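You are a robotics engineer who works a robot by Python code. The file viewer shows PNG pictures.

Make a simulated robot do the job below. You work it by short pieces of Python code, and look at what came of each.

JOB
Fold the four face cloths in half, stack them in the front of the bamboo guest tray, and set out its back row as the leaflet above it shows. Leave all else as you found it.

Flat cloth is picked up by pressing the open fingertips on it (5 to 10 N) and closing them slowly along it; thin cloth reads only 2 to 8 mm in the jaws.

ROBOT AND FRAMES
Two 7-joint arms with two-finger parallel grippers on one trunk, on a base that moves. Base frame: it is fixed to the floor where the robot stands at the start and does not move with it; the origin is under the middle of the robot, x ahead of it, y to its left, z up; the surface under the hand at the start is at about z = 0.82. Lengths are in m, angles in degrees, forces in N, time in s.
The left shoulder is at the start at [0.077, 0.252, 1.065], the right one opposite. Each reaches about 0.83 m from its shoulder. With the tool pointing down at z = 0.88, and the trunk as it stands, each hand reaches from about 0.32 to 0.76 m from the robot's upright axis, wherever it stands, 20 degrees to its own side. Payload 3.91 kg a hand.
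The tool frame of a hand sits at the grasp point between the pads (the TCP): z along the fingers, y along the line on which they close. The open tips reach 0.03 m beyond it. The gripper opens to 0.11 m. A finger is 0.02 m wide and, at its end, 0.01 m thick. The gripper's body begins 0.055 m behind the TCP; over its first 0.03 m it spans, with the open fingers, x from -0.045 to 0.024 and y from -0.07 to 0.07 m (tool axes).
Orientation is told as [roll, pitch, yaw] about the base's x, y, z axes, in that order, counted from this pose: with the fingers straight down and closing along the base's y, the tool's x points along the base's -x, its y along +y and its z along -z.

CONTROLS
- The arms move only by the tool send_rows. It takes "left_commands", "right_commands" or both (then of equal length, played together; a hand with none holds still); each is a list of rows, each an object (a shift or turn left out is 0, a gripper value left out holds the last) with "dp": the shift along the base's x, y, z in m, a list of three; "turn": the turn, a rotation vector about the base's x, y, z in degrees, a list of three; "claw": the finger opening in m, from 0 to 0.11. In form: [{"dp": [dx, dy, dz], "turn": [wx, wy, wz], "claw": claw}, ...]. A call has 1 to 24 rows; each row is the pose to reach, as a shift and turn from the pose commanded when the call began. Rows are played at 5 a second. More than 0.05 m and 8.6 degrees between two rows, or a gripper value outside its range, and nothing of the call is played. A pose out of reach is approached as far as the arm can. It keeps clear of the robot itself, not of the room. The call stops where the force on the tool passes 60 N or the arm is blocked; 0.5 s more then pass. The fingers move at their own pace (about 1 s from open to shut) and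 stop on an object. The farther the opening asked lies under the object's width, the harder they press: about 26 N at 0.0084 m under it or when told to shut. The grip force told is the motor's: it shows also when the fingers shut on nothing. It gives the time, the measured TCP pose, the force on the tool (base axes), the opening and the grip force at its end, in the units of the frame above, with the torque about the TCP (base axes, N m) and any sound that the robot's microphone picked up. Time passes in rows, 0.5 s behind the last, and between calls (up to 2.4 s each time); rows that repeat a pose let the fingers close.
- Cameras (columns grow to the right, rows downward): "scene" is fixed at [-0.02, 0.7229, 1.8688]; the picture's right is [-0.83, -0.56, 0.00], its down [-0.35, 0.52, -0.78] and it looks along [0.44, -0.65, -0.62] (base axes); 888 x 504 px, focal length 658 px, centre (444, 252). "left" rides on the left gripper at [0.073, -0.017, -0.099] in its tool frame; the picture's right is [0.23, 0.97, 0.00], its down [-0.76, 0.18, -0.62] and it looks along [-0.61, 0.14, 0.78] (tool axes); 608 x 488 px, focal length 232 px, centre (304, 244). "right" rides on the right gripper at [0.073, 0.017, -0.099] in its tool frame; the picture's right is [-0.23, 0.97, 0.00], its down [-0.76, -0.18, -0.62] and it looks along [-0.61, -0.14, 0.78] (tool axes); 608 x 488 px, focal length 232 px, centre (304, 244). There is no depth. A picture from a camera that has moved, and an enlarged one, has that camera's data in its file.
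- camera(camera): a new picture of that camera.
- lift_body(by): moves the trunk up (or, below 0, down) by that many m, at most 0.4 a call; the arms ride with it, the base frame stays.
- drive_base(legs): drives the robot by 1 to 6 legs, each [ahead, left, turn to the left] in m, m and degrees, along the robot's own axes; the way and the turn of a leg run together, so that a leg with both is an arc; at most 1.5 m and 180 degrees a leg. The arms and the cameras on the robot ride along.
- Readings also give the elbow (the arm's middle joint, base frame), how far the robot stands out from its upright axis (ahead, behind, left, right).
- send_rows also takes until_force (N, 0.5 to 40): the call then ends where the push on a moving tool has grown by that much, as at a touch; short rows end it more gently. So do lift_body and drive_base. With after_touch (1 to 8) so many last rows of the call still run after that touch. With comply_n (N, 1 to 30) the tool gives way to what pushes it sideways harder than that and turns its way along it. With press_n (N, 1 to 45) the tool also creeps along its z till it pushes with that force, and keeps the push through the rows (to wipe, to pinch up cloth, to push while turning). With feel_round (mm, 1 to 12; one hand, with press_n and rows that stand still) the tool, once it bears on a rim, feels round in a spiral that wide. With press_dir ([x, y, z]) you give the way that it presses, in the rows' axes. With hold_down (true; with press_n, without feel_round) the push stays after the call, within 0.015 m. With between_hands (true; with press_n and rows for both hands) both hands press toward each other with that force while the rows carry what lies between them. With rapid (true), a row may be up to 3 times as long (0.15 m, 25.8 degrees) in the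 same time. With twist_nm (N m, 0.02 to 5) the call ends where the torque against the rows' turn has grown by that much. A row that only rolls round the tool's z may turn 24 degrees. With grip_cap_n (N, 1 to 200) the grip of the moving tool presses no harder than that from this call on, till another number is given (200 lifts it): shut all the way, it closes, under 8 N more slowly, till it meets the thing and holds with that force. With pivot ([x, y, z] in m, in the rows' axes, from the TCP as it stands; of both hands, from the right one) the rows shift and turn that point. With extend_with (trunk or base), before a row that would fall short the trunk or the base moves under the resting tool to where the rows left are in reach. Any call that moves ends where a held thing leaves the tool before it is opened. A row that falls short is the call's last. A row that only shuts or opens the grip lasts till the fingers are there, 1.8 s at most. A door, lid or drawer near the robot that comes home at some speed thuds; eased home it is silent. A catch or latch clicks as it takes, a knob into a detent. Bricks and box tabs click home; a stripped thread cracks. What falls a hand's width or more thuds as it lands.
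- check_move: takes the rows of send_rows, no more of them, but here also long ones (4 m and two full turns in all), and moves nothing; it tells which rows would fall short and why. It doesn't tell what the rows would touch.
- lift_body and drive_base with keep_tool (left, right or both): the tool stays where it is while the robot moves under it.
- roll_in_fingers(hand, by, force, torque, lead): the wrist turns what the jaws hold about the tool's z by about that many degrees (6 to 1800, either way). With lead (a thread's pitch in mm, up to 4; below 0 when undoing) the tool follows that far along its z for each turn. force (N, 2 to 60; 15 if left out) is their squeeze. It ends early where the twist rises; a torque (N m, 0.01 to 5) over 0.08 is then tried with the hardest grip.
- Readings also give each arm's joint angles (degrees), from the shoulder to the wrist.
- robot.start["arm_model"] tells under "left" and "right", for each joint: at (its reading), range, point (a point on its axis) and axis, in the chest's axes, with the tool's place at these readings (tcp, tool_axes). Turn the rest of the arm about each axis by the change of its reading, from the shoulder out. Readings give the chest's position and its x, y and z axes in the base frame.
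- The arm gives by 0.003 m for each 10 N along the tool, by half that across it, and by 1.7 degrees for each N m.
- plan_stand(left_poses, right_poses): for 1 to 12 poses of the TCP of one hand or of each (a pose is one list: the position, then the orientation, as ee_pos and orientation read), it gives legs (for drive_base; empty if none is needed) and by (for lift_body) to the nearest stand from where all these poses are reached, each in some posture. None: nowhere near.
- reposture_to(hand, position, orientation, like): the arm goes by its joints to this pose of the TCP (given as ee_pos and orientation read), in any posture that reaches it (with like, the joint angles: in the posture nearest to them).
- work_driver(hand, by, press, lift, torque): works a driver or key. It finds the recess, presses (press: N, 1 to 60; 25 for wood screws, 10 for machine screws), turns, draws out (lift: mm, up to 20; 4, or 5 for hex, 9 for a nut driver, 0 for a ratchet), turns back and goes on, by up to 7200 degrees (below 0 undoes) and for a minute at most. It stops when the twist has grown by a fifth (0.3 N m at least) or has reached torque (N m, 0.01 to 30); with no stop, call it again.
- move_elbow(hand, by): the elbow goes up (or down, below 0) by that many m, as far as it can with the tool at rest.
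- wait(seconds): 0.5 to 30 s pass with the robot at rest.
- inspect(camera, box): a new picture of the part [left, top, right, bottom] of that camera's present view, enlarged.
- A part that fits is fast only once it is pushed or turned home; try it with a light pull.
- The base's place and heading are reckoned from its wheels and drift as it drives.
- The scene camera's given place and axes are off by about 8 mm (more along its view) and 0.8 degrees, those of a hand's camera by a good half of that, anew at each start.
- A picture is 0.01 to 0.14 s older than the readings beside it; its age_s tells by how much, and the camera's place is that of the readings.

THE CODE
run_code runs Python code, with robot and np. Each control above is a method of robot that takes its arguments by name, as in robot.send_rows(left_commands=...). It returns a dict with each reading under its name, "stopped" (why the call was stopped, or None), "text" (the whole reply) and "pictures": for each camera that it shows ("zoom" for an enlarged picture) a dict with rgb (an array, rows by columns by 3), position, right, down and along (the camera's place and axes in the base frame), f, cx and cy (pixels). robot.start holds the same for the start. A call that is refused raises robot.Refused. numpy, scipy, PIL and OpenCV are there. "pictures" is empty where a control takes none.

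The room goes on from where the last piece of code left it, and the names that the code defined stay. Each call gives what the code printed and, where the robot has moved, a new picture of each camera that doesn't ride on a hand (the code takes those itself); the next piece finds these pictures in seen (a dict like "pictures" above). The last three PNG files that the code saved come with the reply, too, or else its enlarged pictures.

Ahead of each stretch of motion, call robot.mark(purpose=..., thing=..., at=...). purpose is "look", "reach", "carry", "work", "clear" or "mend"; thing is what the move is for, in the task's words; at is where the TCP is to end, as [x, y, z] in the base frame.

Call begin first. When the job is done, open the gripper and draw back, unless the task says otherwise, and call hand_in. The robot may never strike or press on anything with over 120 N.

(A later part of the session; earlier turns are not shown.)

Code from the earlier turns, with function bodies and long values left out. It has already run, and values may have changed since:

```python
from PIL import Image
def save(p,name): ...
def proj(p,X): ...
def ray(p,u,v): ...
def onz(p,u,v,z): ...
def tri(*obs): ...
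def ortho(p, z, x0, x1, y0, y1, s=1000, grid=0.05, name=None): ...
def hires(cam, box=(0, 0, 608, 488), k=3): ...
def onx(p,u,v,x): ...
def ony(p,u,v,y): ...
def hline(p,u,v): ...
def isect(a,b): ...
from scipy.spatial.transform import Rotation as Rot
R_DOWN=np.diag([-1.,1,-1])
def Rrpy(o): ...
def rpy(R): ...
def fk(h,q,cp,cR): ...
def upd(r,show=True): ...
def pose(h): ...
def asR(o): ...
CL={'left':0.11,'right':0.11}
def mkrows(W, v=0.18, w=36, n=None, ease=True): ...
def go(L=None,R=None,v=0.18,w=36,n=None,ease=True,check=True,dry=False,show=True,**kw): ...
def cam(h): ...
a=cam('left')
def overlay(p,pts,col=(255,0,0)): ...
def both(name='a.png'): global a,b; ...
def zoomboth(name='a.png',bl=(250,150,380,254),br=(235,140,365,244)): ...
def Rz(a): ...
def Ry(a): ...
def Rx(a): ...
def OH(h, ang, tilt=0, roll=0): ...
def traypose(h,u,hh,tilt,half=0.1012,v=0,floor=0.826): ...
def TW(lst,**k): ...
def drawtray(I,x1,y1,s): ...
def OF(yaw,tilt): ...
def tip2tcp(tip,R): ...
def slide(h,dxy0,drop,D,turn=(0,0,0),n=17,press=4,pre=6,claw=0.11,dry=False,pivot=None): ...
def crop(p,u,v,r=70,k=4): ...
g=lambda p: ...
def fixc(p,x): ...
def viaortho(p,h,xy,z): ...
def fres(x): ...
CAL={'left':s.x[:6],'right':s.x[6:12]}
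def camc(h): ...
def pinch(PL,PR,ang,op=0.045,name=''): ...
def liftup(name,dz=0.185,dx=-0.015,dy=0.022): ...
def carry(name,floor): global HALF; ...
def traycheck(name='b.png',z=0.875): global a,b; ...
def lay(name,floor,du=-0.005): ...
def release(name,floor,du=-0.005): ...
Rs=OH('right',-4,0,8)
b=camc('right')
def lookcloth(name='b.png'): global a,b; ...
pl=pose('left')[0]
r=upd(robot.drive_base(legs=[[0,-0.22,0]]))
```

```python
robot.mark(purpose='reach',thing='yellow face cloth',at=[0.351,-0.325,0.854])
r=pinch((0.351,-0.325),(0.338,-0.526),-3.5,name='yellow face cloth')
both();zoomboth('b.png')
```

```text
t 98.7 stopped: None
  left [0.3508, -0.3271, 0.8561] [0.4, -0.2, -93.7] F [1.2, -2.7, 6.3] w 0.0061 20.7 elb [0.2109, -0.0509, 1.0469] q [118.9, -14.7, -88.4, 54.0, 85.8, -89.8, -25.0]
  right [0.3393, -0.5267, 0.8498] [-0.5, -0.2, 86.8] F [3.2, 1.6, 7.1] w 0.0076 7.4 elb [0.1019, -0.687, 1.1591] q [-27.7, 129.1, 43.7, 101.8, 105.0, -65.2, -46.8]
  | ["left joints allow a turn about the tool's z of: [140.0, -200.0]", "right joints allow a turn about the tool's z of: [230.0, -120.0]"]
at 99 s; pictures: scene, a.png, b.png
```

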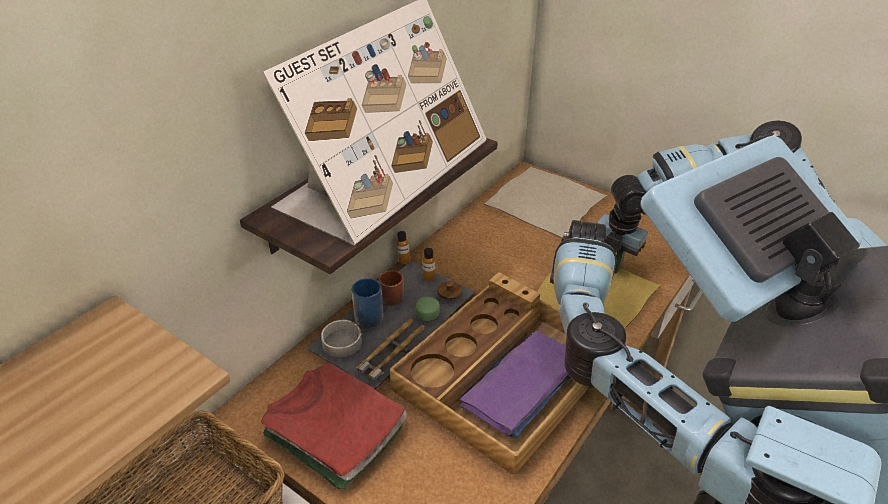

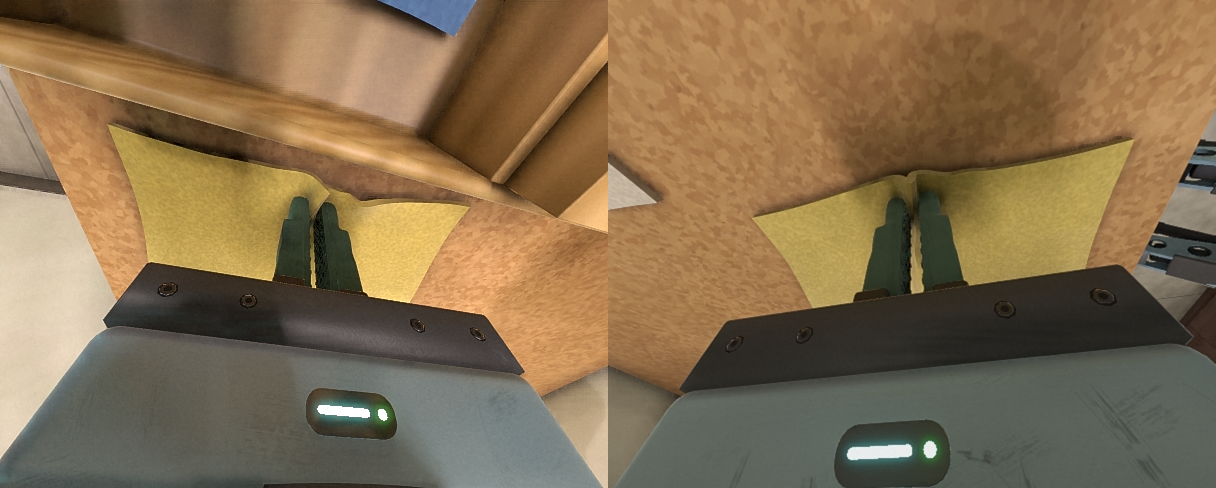

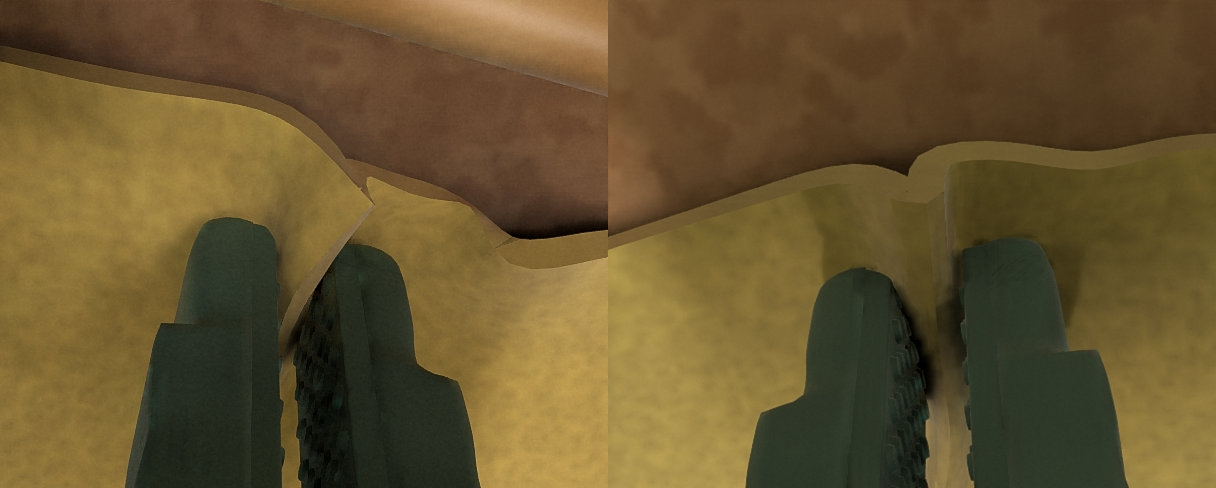

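```python
r=liftup('yellow face cloth',dx=-0.008,dy=0.028)
both();zoomboth('b.png',(240,110,390,230),(230,100,380,220))
```

```text
t 101.4 stopped: None
  left [0.3429, -0.2981, 1.0374] [14.4, 0.1, -93.3] F [0.5, -0.3, -0.7] w 0.0049 17.6 elb [0.2118, -0.007, 1.152] q [136.8, -6.9, -80.6, 69.9, 87.3, -98.3, -16.5]
  right [0.3299, -0.4992, 1.0315] [-14.2, 0.1, 86.5] F [0.4, 0.6, -0.4] w 0.0059 3.5 elb [0.045, -0.6932, 1.2272] q [-5.4, 127.3, 49.3, 109.5, 107.9, -75.9, -40.3]
  | ["left joints allow a turn about the tool's z of: [150.0, -190.0]", "right joints allow a turn about the tool's z of: [220.0, -130.0]"]
at 102 s; pictures: scene, a.png, b.png
```

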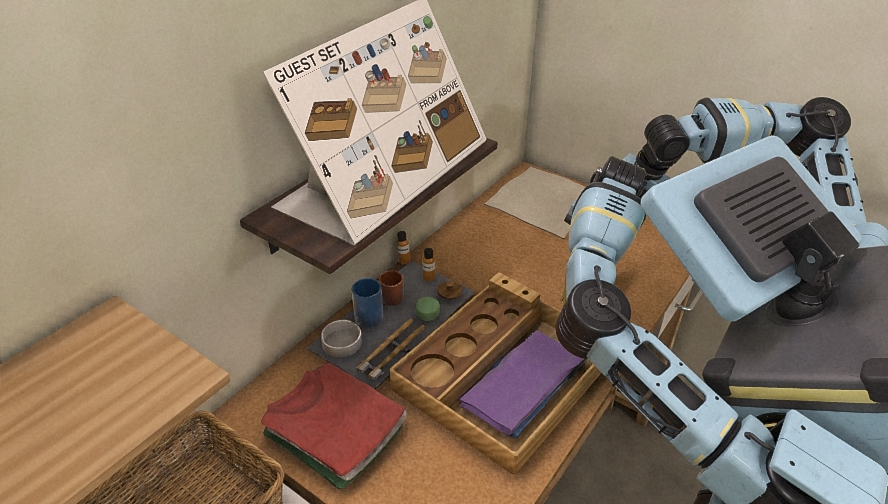

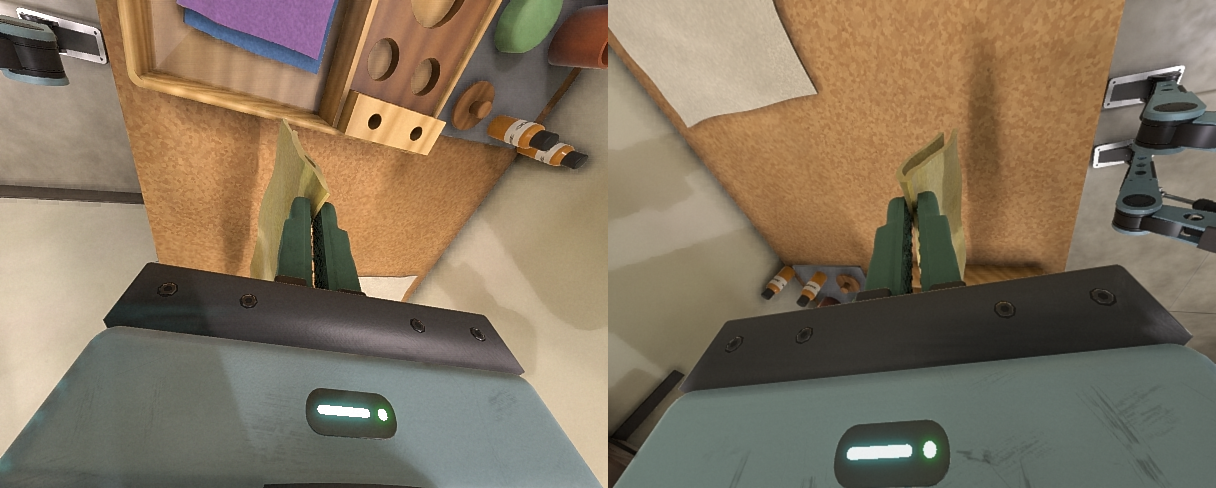

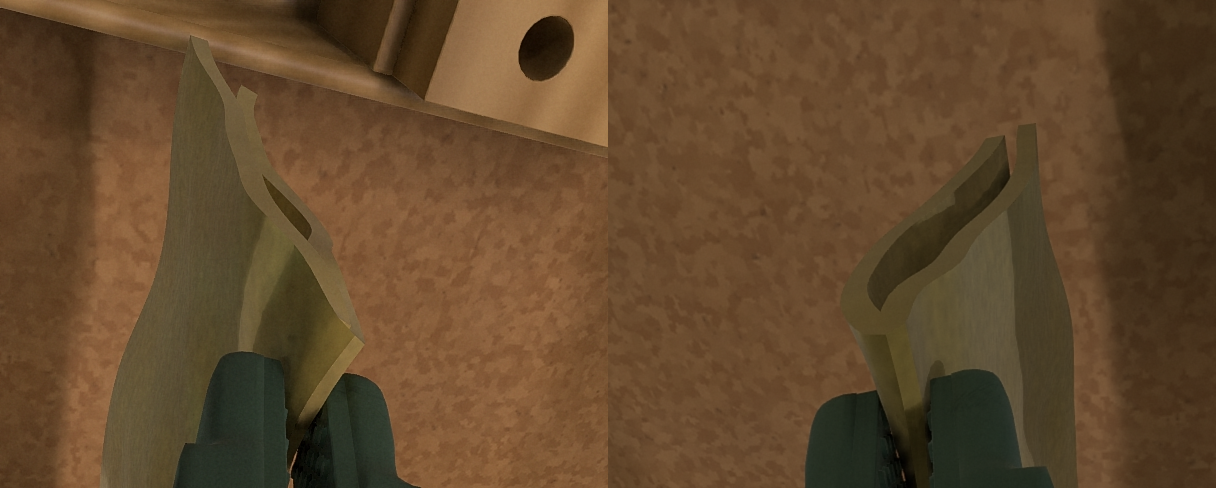

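```python
r=carry('yellow face cloth',0.842)
traycheck()
```

```text
None [-0.1787, 0.0323, -0.0]
t 106.5 stopped: None
  left [0.4048, 0.0032, 1.0084] [14.9, -0.1, -94.8] F [0.6, -0.2, -0.5] w 0.0049 17.5 elb [0.226, 0.2801, 1.128] q [132.1, 4.4, -81.8, 73.0, 83.5, -94.9, -26.5]
  right [0.3871, -0.1971, 1.0043] [-15.0, -0.1, 85.1] F [0.2, 0.6, -0.1] w 0.0059 4.1 elb [0.1199, -0.409, 1.224] q [-19.2, 141.0, 57.8, 99.7, 105.4, -72.1, -32.3]
  | ["left joints allow a turn about the tool's z of: [140.0, -200.0]", "right joints allow a turn about the tool's z of: [200.0, -140.0]"]
at 106 s; pictures: scene, b.png
```

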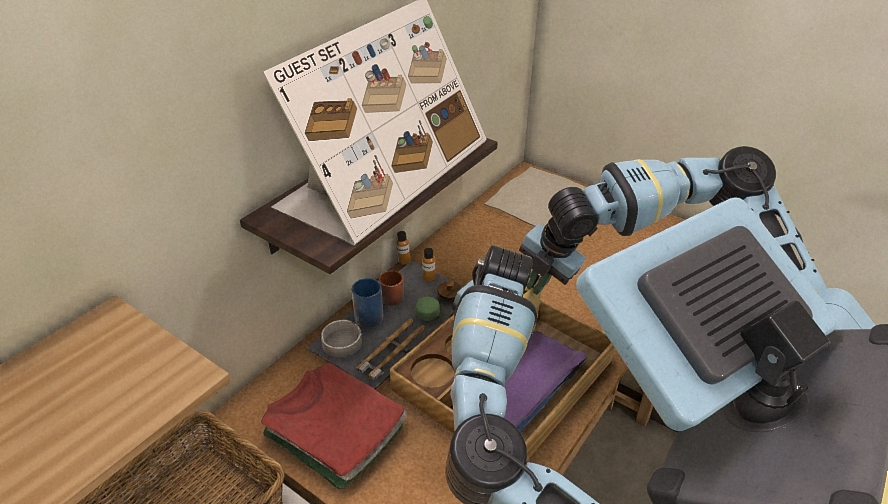

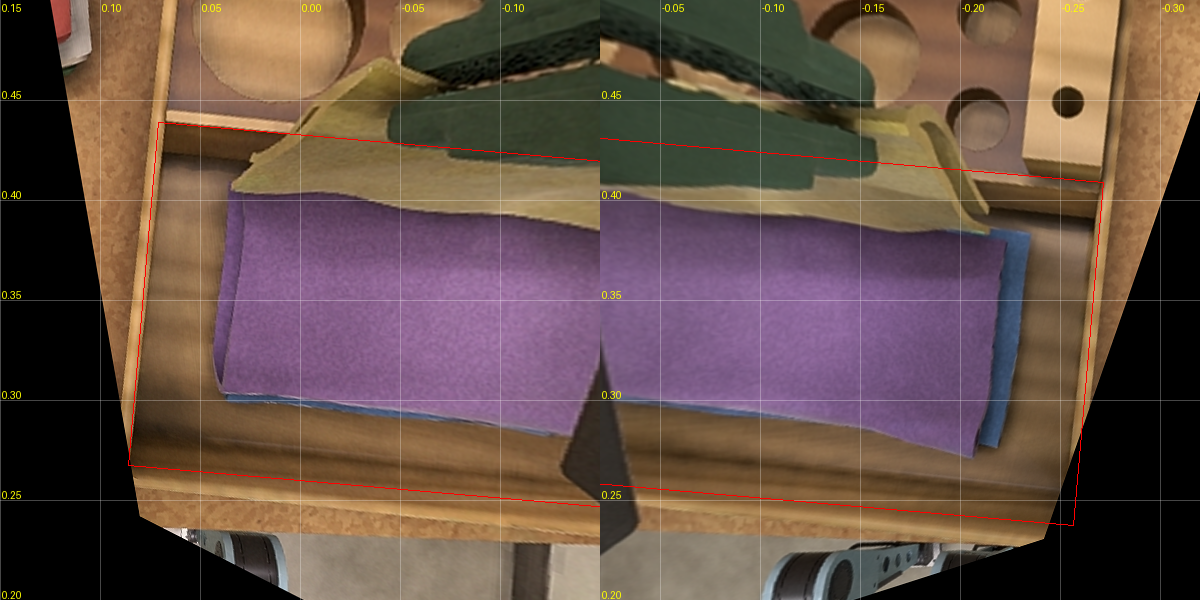

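```python
def lay(name,floor,du=-0.008):
    W=TW([(0.06+du,0.103,17,0),(0.018+du,0.06,19,0),(-0.018+du,0.025,21,0),(-0.031+du,0.014,22,0)],half=HALF,floor=floor)
    robot.mark(purpose='carry',thing=name,at=list(W['L'][-1][0]))
    return go(**W,v=0.07)
r=lay('yellow face cloth',0.843)
zoomboth('a.png',(230,130,430,290),(170,120,370,280))
```

```text
t 109.7 stopped: None
  left [0.297, 0.0115, 0.8869] [22.1, 0.2, -95.1] F [1.8, -0.2, 0.7] w 0.0049 17.6 elb [0.2302, 0.326, 1.0681] q [123.1, 12.3, -91.0, 108.4, 68.5, -89.6, 1.4]
  right [0.2792, -0.1896, 0.8833] [-21.8, -0.1, 85.0] F [0.8, 0.7, 0.9] w 0.0065 4.7 elb [0.1082, -0.441, 1.1959] q [-20.9, 134.5, 46.7, 132.4, 75.0, -60.9, 1.6]
  | ["left joints allow a turn about the tool's z of: [180.0, -180.0]", "right joints allow a turn about the tool's z of: [170.0, -170.0]"]
at 110 s; pictures: scene, a.png
```

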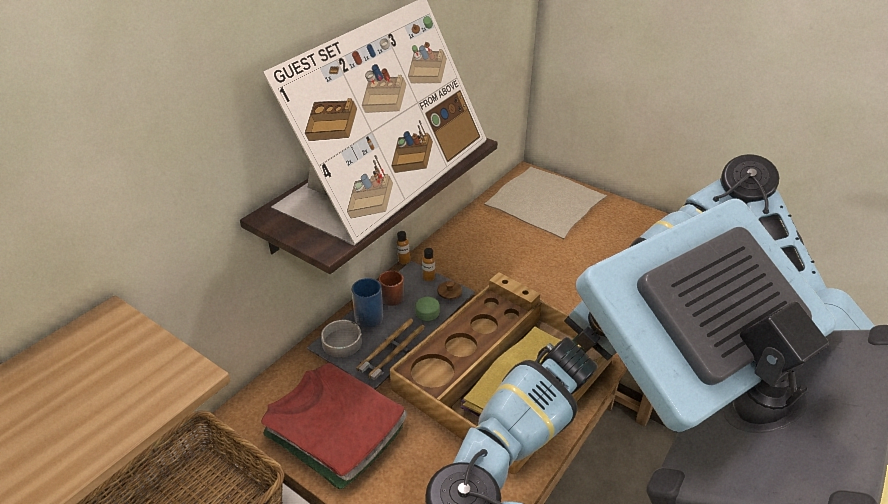

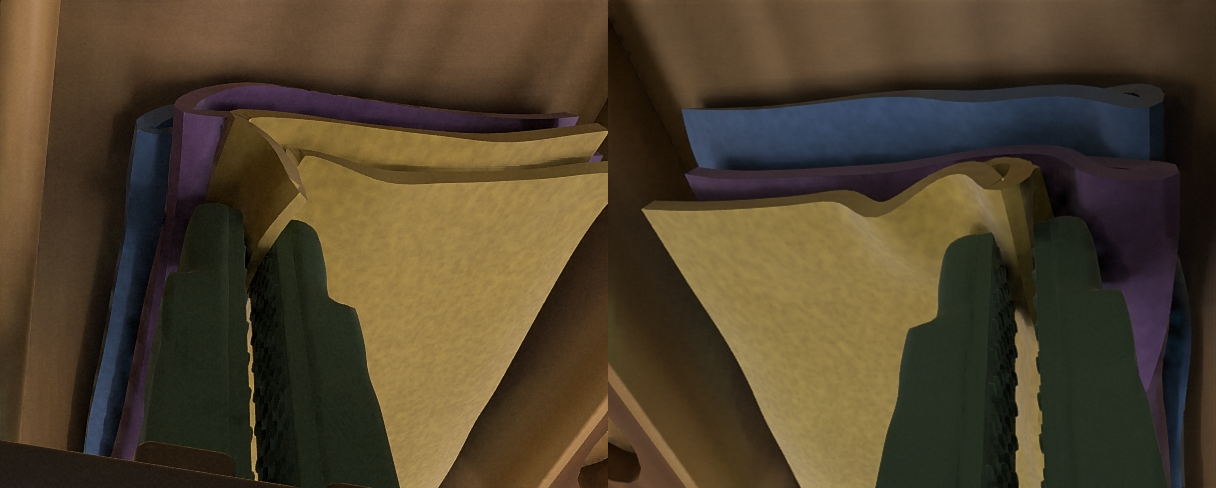

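```python
def release(name,floor,du=-0.007):
    W=TW([(-0.044+du,0.018,19,0.022),(-0.055+du,0.027,15,0.022),(-0.055+du,0.06,10,0.03),(-0.03,0.976-floor,0,0.05)],half=HALF,floor=floor)
    robot.mark(purpose='clear',thing=name,at=list(W['L'][-1][0]))
    rows=[{'dp':[-0.001,0,0.003],'claw':0.022},{'dp':[-0.002,0,0.005],'claw':0.022}]
    r=upd(robot.send_rows(left_commands=rows,right_commands=rows),False);CL['left']=CL['right']=0.022
    return go(**W,v=0.07)
r=release('yellow face cloth',0.846)
traycheck('b.png',0.85);zoomboth('a.png',(255,95,425,232),(185,85,355,222))
```

```text
t 113.5 stopped: None
  left [0.317, 0.0105, 1.0081] [0.1, -0.2, -95.3] F [0.1, -0.1, 0.0] w 0.0484 0.1 elb [0.2259, 0.2983, 1.129] q [132.3, 7.4, -80.2, 83.4, 99.0, -101.9, -17.3]
  right [0.2998, -0.1899, 1.0045] [-0.1, 0.1, 85.2] F [-0.1, 0.2, 0.0] w 0.0484 0.1 elb [0.1022, -0.4239, 1.231] q [-15.6, 137.8, 58.0, 108.3, 118.4, -80.5, -30.3]
  | ["left joints allow a turn about the tool's z of: [150.0, -190.0]", "right joints allow a turn about the tool's z of: [210.0, -150.0]"]
at 114 s; pictures: scene, b.png, a.png
```

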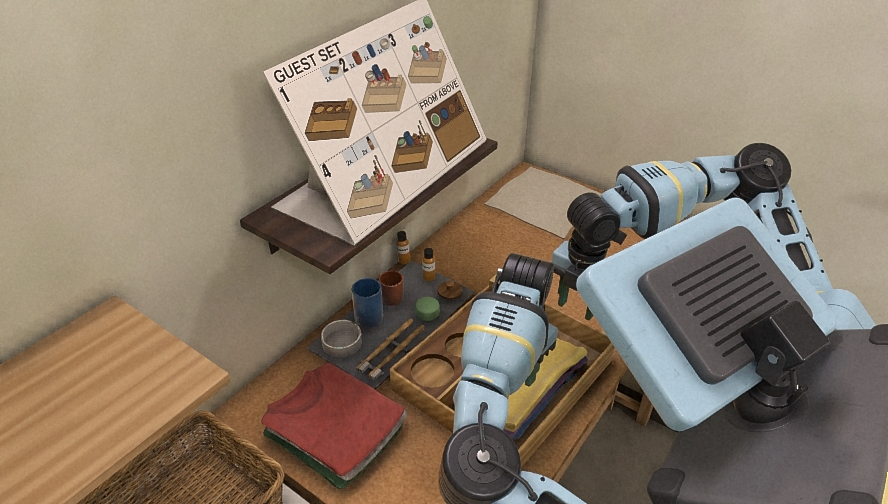

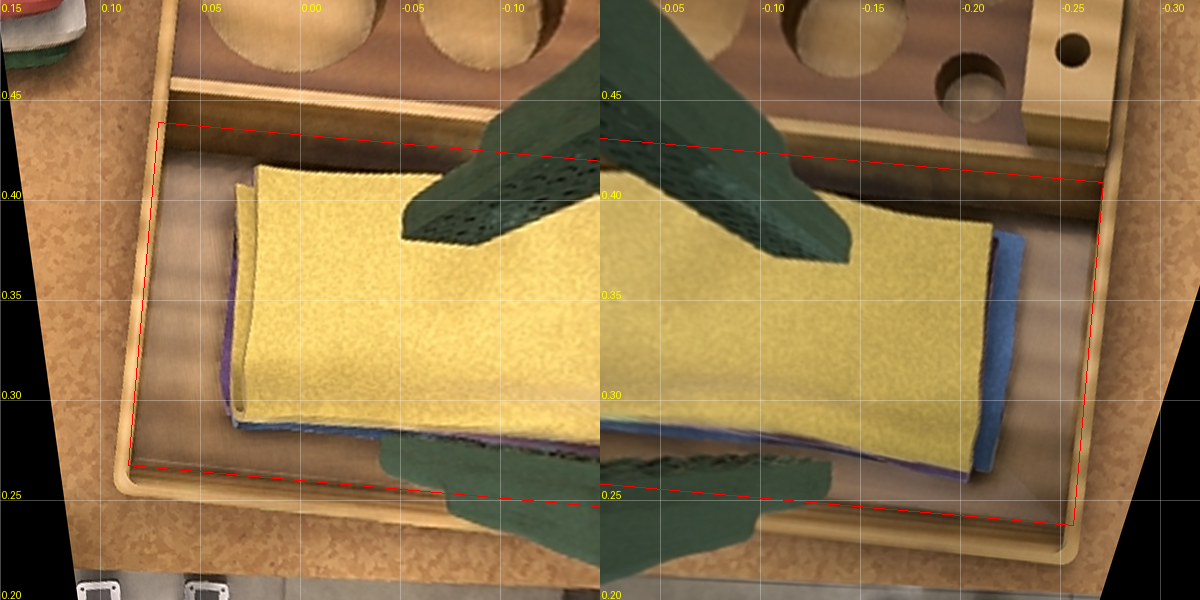

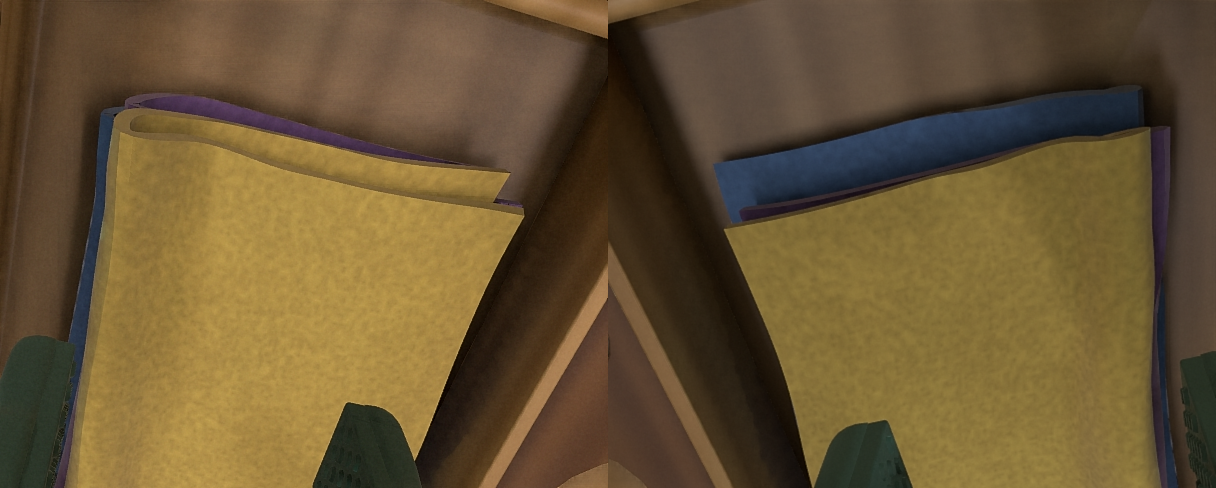

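```python
Rs=OF(-48,25)
robot.mark(purpose='reach',thing='white face cloth',at=list(tip2tcp([0.548,-0.636,0.826],Rs)))
r=upd(robot.drive_base(legs=[[0,-0.22,0]]));print(r['robot x, y, heading'],r['stands out'])
r=go(R=[([0.43,-0.55,0.97],Rz(-48)@Ry(-14)@Rz(50)@R_DOWN,0.08),(tip2tcp([0.546,-0.633,0.86],Rs),Rs,0.09)],v=0.18,w=38)
b=camc('right');save(b,'a.png')
ortho(b,0.820,0.4,0.8,-0.9,-0.5,s=2000,grid=0.02,name='b.png')
```

```text
t 116.2 stopped: None
  left [0.3165, -0.2065, 1.0082] [0.1, -0.2, -95.5] F [-0.1, -0.2, 0.1] w 0.0484 0.0 elb [0.226, 0.081, 1.129] q [132.3, 7.4, -80.2, 83.4, 98.9, -101.9, -17.3]
  right [0.298, -0.407, 1.0043] [-0.2, 0.1, 84.9] F [0.3, -0.1, 0.4] w 0.0484 0.0 elb [0.099, -0.6409, 1.231] q [-15.5, 137.7, 57.9, 108.4, 118.3, -80.5, -30.4]
[-0.1797, -0.1811, -0.2] [0.56, 0.31, 0.33, 0.54]
t 120.6 stopped: None
  left [0.3163, -0.2073, 1.0085] [0.1, -0.2, -95.5] F [0.0, -0.4, -0.3] w 0.0484 0.1 elb [0.226, 0.0809, 1.1298] q [132.1, 7.4, -80.3, 83.5, 98.9, -101.8, -17.3]
  right [0.5377, -0.6241, 0.8873] [0.2, -25.1, -48.4] F [0.0, 0.0, 0.1] w 0.0905 0.1 elb [0.1819, -0.598, 1.115] q [-45.1, 146.7, 56.6, 51.3, 91.7, -65.7, 67.5]
  | ["right joints allow a turn about the tool's z of: [100.0, -240.0]"]
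at 121 s; pictures: scene, a.png, b.png
```

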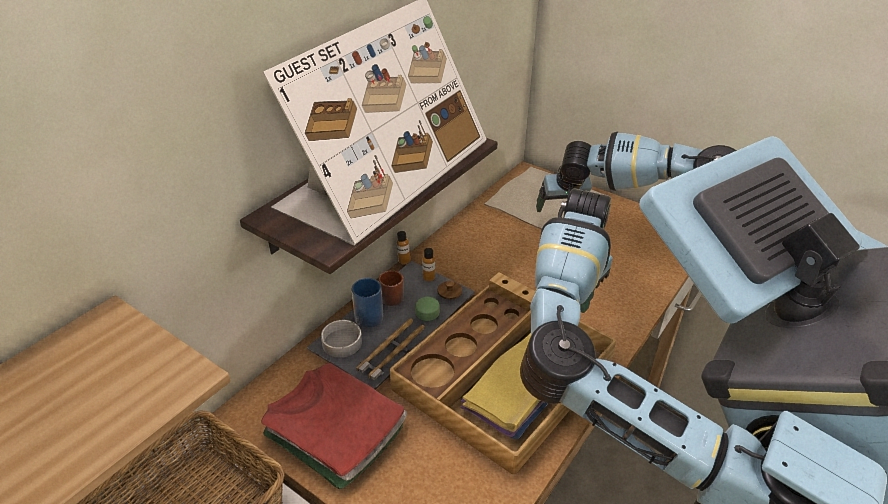

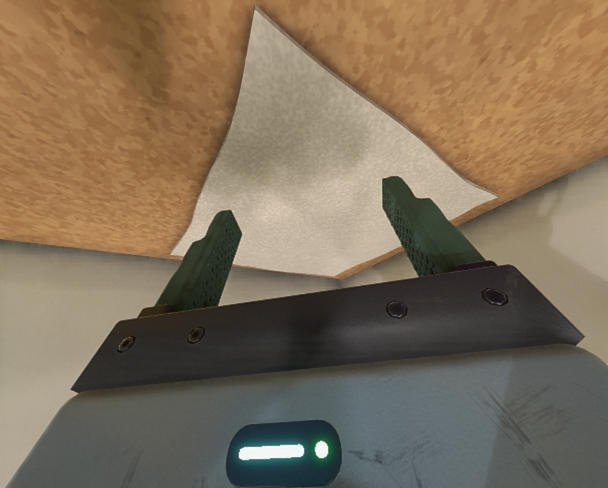

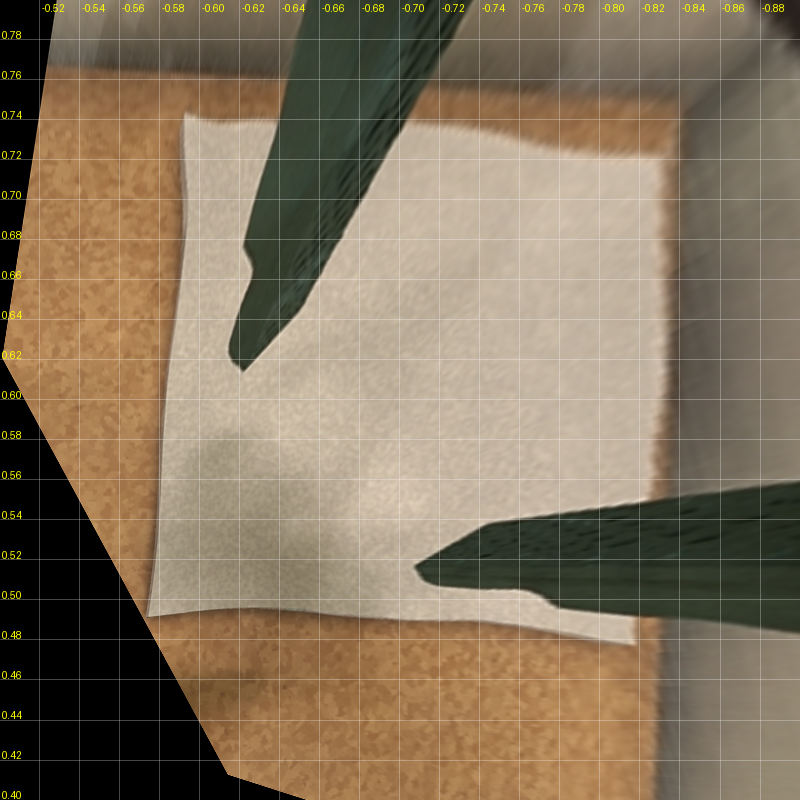

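```python
P,R=pose('right');piv=R@np.array([0.01,0,0.03]);ax=np.array([np.sin(np.radians(48.4)),np.cos(np.radians(48.4)),0])
d0=np.array([0.007,-0.007,-0.027]);D=np.array([-0.269,0.286,0])
rows=[{'dp':list(d0*f),'claw':0.09} for f in[0.4,0.78,1,1,1,1]]
n=18;sp=np.minimum(1,np.minimum(np.arange(n)+1,n-np.arange(n))/3);s_=np.cumsum(sp)/sp.sum()
for f in s_:
    t=ax*22*f;rows.append({'dp':[float(x) for x in d0+D*f+piv-Rot.from_rotvec(t,degrees=True).apply(piv)],'turn':[float(x) for x in t],'claw':0.09})
c=robot.check_move(right_commands=rows);print(c['text'],P+rows[-1]['dp'])
```

```text
every row is in reach [ 0.2837 -0.3541  0.8594]
at 121 s; pictures: scene
```

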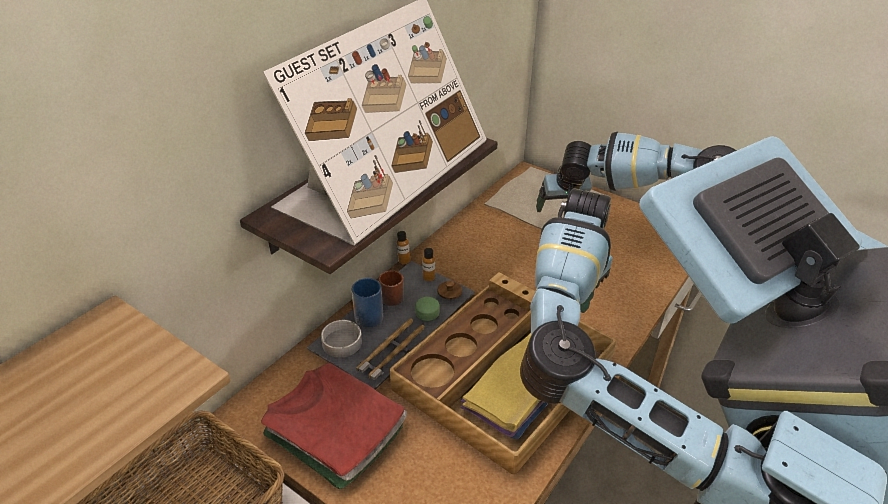

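```python
robot.mark(purpose='carry',thing='white face cloth',at=[0.284,-0.354,0.85])
r=upd(robot.send_rows(right_commands=rows,press_n=4,press_dir=[0,0,-1]))
b=camc('right');save(b,'a.png')
```

```text
t 126.1 stopped: None
  left [0.3163, -0.2073, 1.0083] [0.1, -0.2, -95.5] F [0.1, 0.0, -0.2] w 0.0484 0.0 elb [0.226, 0.0809, 1.1298] q [132.1, 7.4, -80.3, 83.5, 98.9, -101.8, -17.3]
  right [0.284, -0.3555, 0.8502] [0.1, -3.4, -48.0] F [2.1, -2.4, 5.0] w 0.0873 0.2 elb [0.1651, -0.6098, 1.1559] q [-36.6, 144.1, 59.2, 115.6, 95.5, -68.6, 122.1]
  | ["right joints allow a turn about the tool's z of: [50.0, -290.0]"]
at 126 s; pictures: scene, a.png
```

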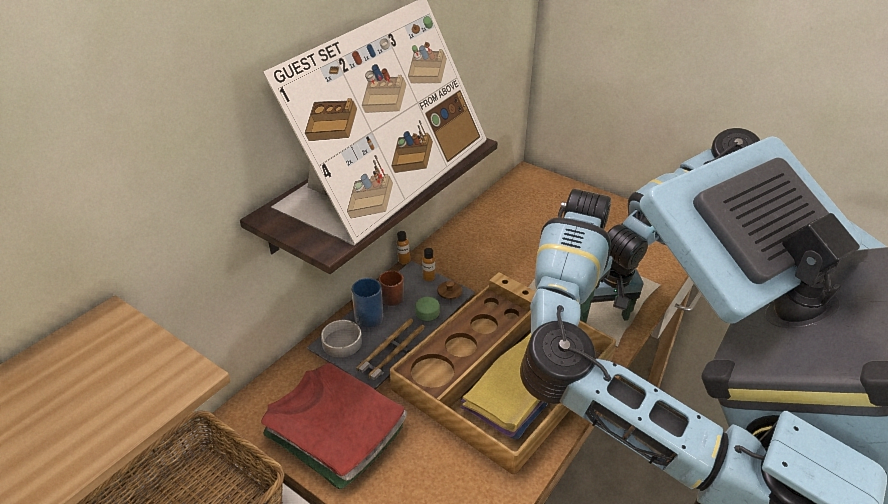

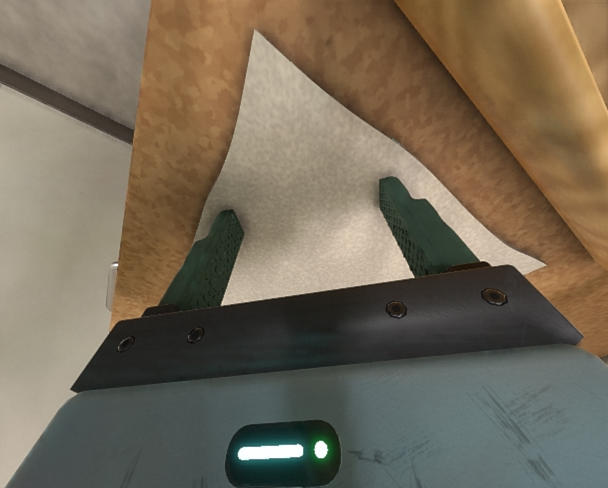

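```python
robot.mark(purpose='reach',thing='white face cloth',at=[0.352,-0.32,0.854])
pl=pose('left')[0];pr=pose('right')[0]
r=go(L=[(pl,None,0.045),(pl+[0.01,-0.025,-0.018],OH('left',-4.5),0.045),([0.348,-0.30,0.945],OH('left',-3),0.045)],
     R=[(pr+[0.002,-0.003,0.03],OF(-45,2),0.085),([0.315,-0.45,0.925],OF(20,0),0.06),([0.337,-0.508,0.942],OH('right',-3),0.045)],v=0.15,w=40)
lookcloth()
```

```text
t 130.7 stopped: None
  left [0.3485, -0.2994, 0.945] [-0.2, -0.1, -93.1] F [-0.1, -0.4, 0.0] w 0.0445 0.0 elb [0.2179, -0.0219, 1.098] q [127.4, -10.5, -84.3, 59.1, 92.2, -96.7, -22.7]
  right [0.3365, -0.507, 0.9406] [0.0, 0.3, 86.9] F [-0.1, 0.2, -0.1] w 0.0445 0.0 elb [0.0921, -0.695, 1.1339] q [-36.2, 124.2, 72.3, 101.5, 101.6, -88.3, -43.7]
  | ["left joints allow a turn about the tool's z of: [150.0, -190.0]", "right joints allow a turn about the tool's z of: [220.0, -130.0]"]
at 131 s; pictures: scene, b.png
```

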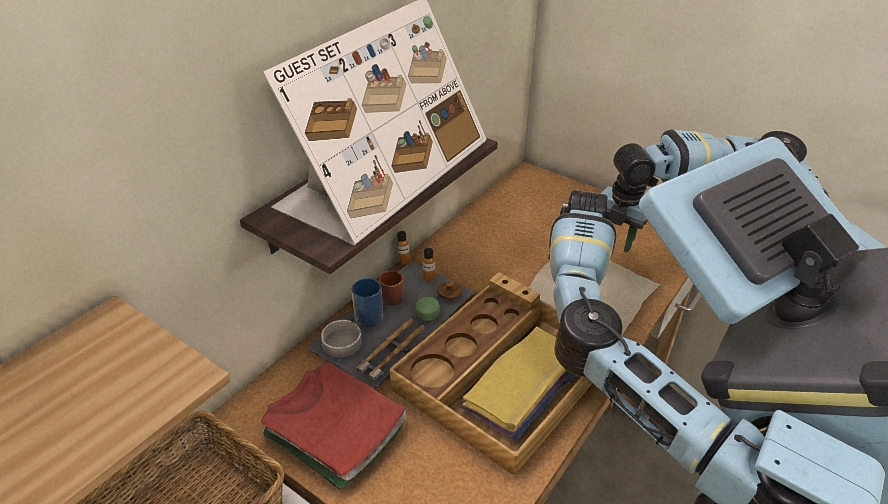

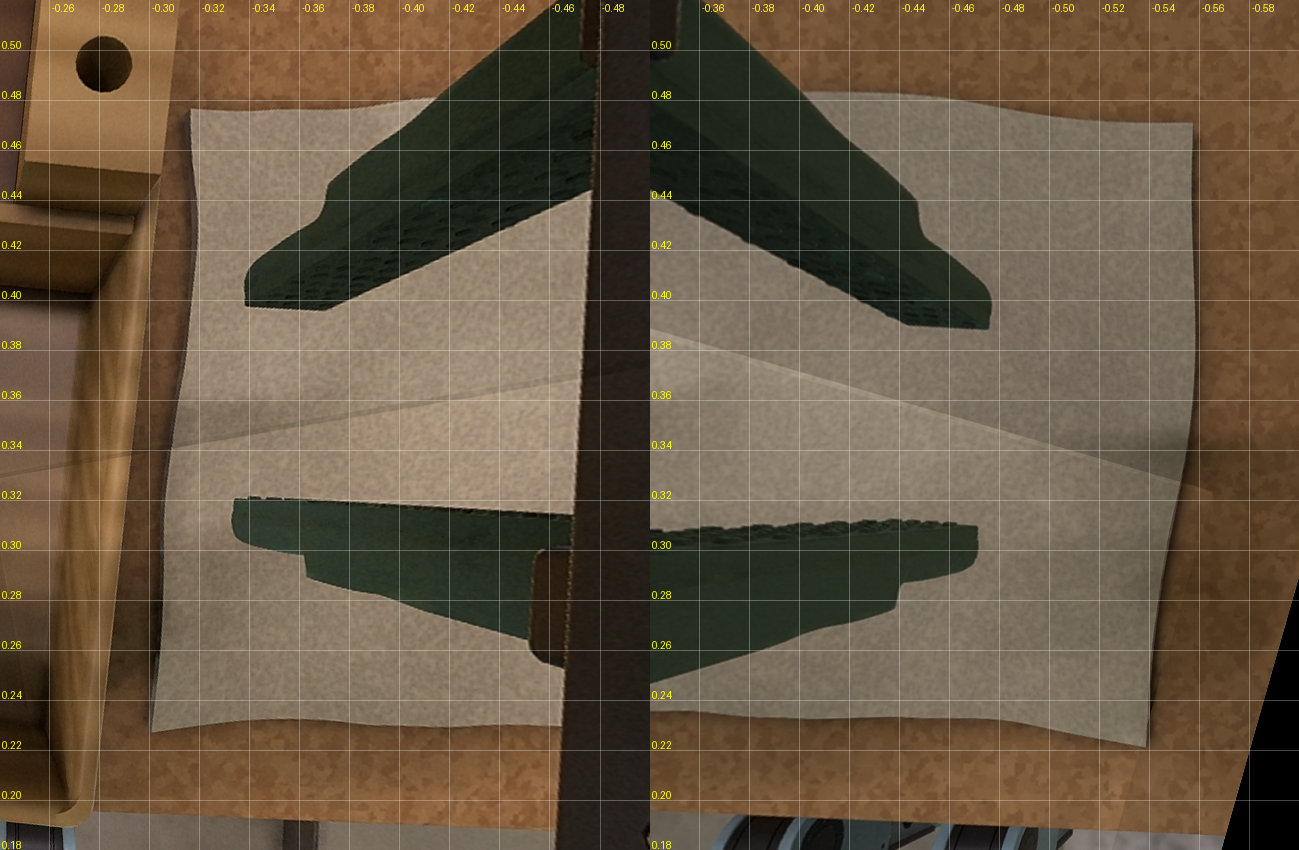

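```python
PL=(0.3615,-0.333);PR=(0.3515,-0.533)
go(L=[([*PL,0.852],OH('left',-3),0.045),([PL[0]-0.018,PL[1]+0.035,1.036],OH('left',-3,15),0)],R=[([*PR,0.848],OH('right',-3),0.045),([PR[0]-0.018,PR[1]+0.035,1.031],OH('right',-3,15),0)],v=0.1,dry=True);
```

```text
CHECK 17 left hand would fall short: row 3, 4, 5, 6, 7, 8, 9, 10, 11 (row 3: the arm would meet the robot's body; short by 0.005 m and 0.0 degrees; another posture of the arm reaches the last pose; with extend_with the robot looks for a place from which the rows are in reach)
at 131 s; pictures: scene
```

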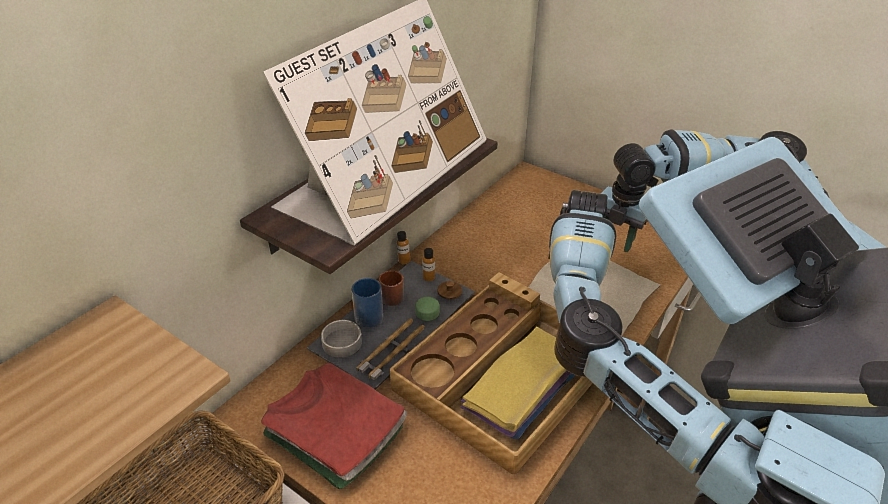

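```python
RL=OH('left',-3,0,-4);PLt=np.array(PL)-0.03*RL[:2,2]
rows=mkrows({'left':[([*PLt,0.852],RL,0.045),([PLt[0]-0.018,PLt[1]+0.033,1.036],OH('left',-3,15,-2),0)],'right':[([*PR,0.848],OH('right',-3),0.045),([PR[0]-0.018,PR[1]+0.033,1.031],OH('right',-3,15),0)]},v=0.1)
c=robot.check_move(**rows);print(c['text'])
assert not any('fall short' in k for k in c)
robot.mark(purpose='reach',thing='white face cloth',at=[*PLt,0.854])
r=go(L=[([*PLt,0.861],RL,0.045)],R=[([*PR,0.856],OH('right',-3),0.045)],v=0.10)
robot.mark(purpose='work',thing='fold white face cloth',at=[*PLt,0.854])
rows=[{'dp':[0,0,-0.003],'claw':0.045}]*5+[{'dp':[0,0,-0.003],'claw':float(c)} for c in list(np.linspace(0.045,0.0,7)[1:])+[0]]
r=upd(robot.send_rows(left_commands=rows,right_commands=rows,press_n=7));CL['left']=CL['right']=0
both();zoomboth('b.png')
```

```text
every row is in reach
t 132.5 stopped: None
  left [0.3612, -0.331, 0.8613] [0.1, -3.8, -93.0] F [0.3, -0.2, 0.2] w 0.0445 0.0 elb [0.2113, -0.0491, 1.0509] q [119.5, -15.3, -88.4, 50.7, 88.2, -86.8, -26.8]
  right [0.3515, -0.5328, 0.856] [0.0, 0.3, 87.3] F [0.1, 0.1, 0.2] w 0.0445 0.0 elb [0.097, -0.6979, 1.1019] q [-44.5, 123.5, 68.5, 97.6, 95.9, -79.1, -48.5]
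  | ["left joints allow a turn about the tool's z of: [130.0, -200.0]", "right joints allow a turn about the tool's z of: [220.0, -120.0]"]
t 140.0 stopped: None
  left [0.3614, -0.3316, 0.8547] [0.6, -4.0, -93.1] F [0.8, -0.4, 8.1] w 0.0077 6.8 elb [0.2098, -0.049, 1.047] q [118.7, -15.3, -88.4, 50.8, 87.2, -86.0, -26.8]
  right [0.3519, -0.5326, 0.8494] [-0.1, -0.3, 87.1] F [-0.1, 1.3, 6.8] w 0.0085 26.0 elb [0.0982, -0.6979, 1.1] q [-45.0, 123.5, 68.0, 97.3, 95.9, -77.8, -48.6]
  | ["left joints allow a turn about the tool's z of: [140.0, -200.0]", "right joints allow a turn about the tool's z of: [220.0, -120.0]"]
at 140 s; pictures: scene, a.png, b.png
```

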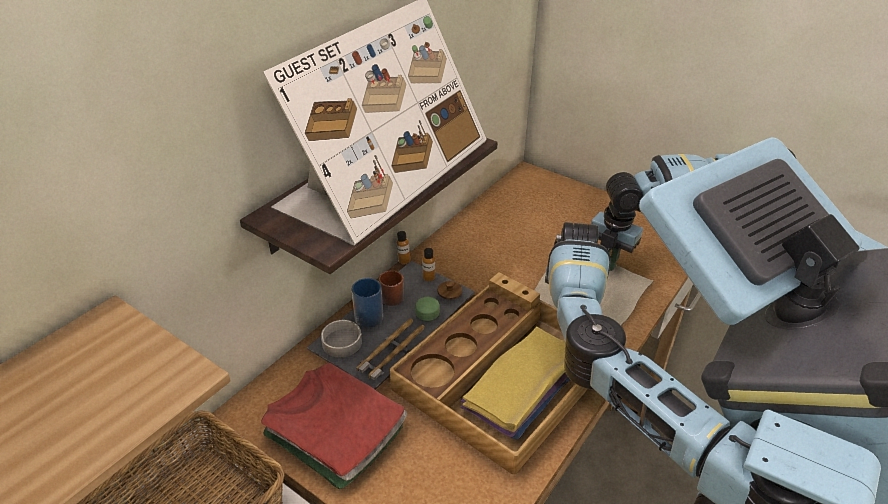

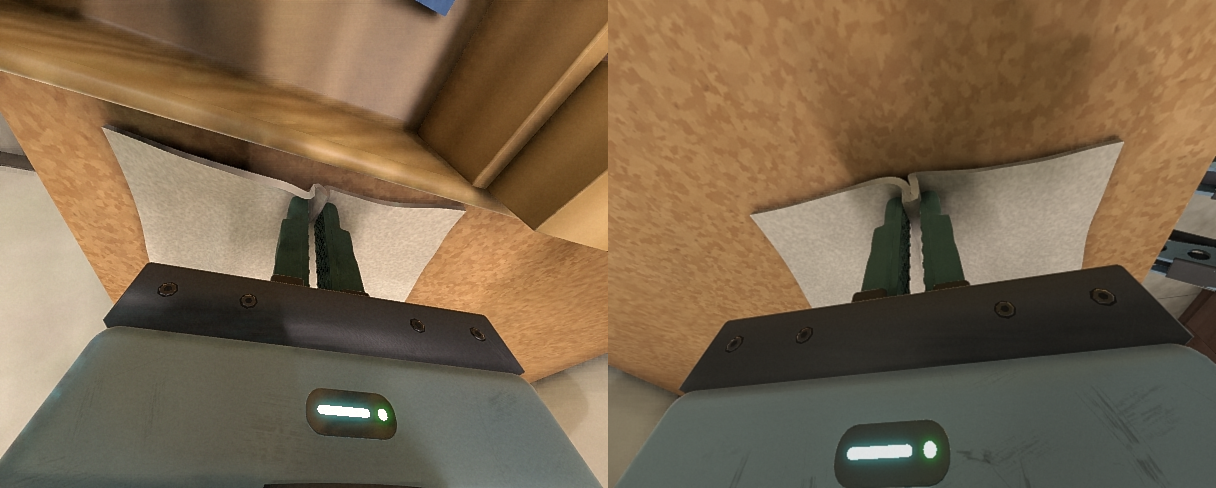

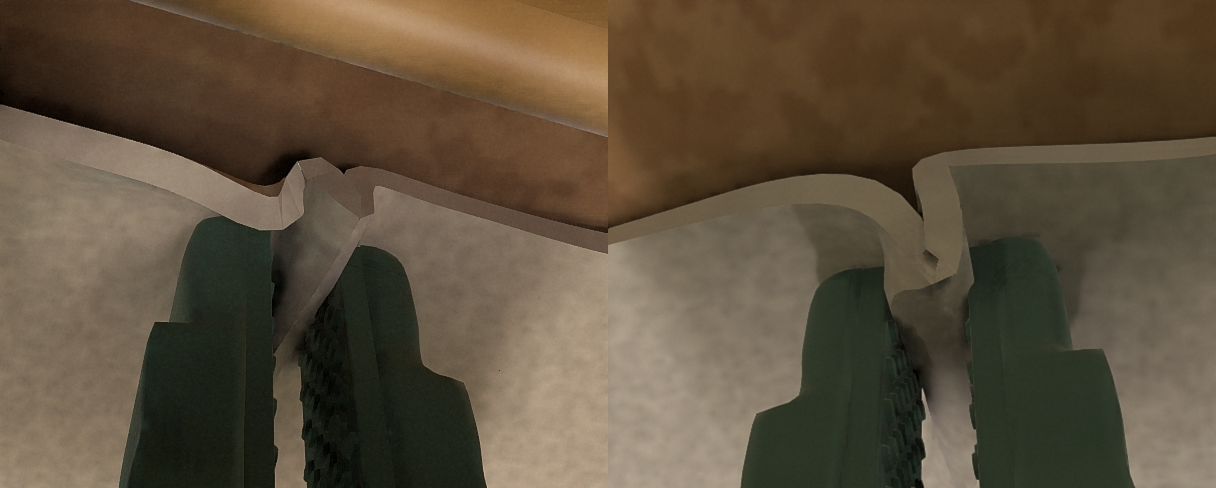

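```python
pl,pr=pose('left')[0],pose('right')[0];D=np.array([-0.018,0.033,0.185])
robot.mark(purpose='work',thing='fold white face cloth',at=list(pl+D))
r=go(L=[(pl+D-[0,0.001,0],OH('left',-3,15,-2),0)],R=[(pr+D,OH('right',-3,15),0)],v=0.11)
both();zoomboth('b.png',(240,110,390,230),(230,100,380,220))
```

```text
t 142.6 stopped: None
  left [0.3432, -0.2997, 1.0363] [14.4, -1.8, -93.4] F [0.4, -0.2, -0.5] w 0.0063 3.6 elb [0.2131, -0.002, 1.152] q [136.4, -6.9, -80.6, 69.9, 87.5, -96.4, -15.8]
  right [0.3332, -0.4997, 1.0304] [-14.9, 0.2, 86.9] F [0.2, 0.3, 0.1] w 0.0081 25.1 elb [0.0641, -0.706, 1.163] q [-26.3, 120.9, 76.2, 109.0, 97.7, -88.6, -38.7]
  | ["left joints allow a turn about the tool's z of: [150.0, -190.0]", "right joints allow a turn about the tool's z of: [210.0, -130.0]"]
at 143 s; pictures: scene, a.png, b.png
```

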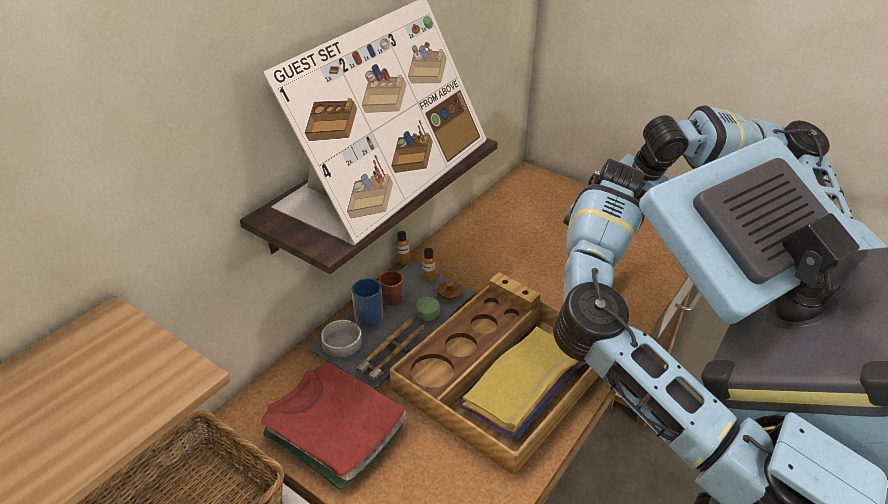

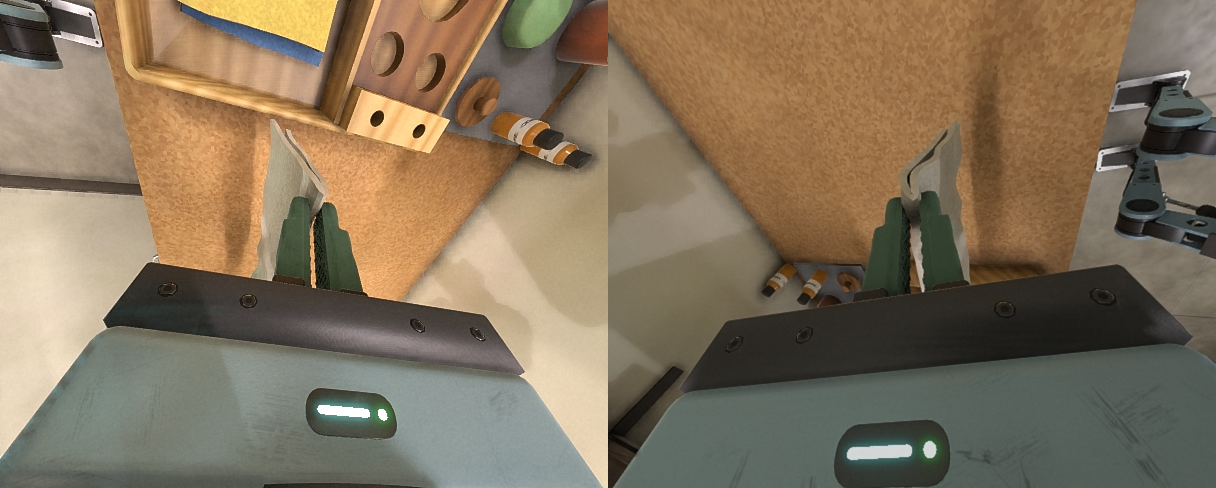

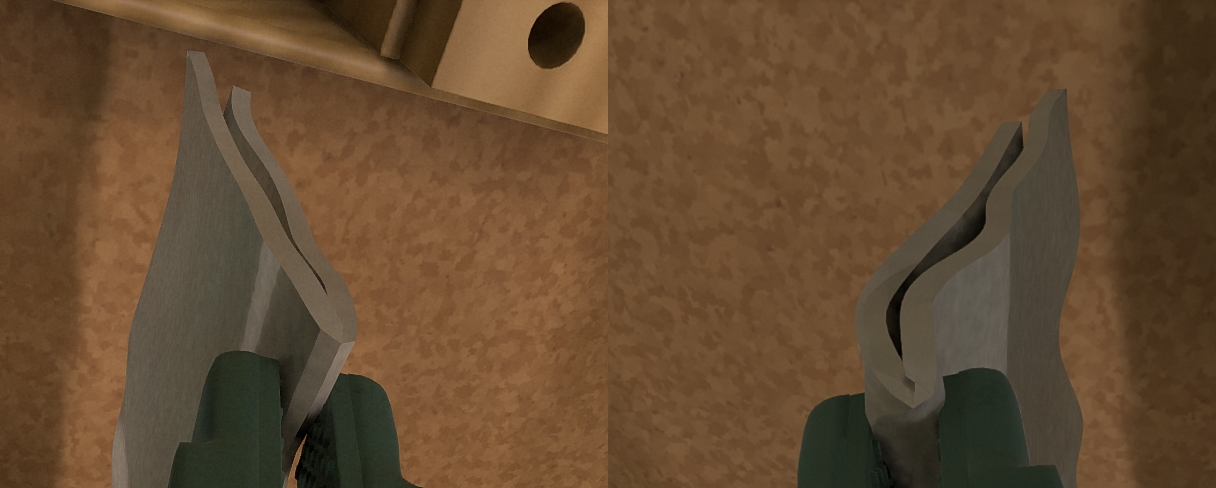

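```python
TC=np.array([0.338,-0.099])
r=carry('white face cloth',0.853)
traycheck()
```

```text
None [-0.1735, 0.0468, -0.5]
t 147.3 stopped: None
  left [0.4049, -0.0057, 1.0186] [15.1, -0.1, -94.9] F [0.4, -0.1, -0.4] w 0.0061 3.0 elb [0.2269, 0.2709, 1.1349] q [133.4, 2.2, -81.8, 70.3, 84.2, -95.1, -26.6]
  right [0.3876, -0.2048, 1.0142] [-15.2, -0.2, 85.2] F [0.0, 0.7, 0.0] w 0.0083 25.6 elb [0.128, -0.4259, 1.1759] q [-31.0, 135.8, 75.9, 98.9, 96.9, -83.7, -32.6]
  | ["left joints allow a turn about the tool's z of: [140.0, -200.0]", "right joints allow a turn about the tool's z of: [200.0, -140.0]"]
at 147 s; pictures: scene, b.png
```

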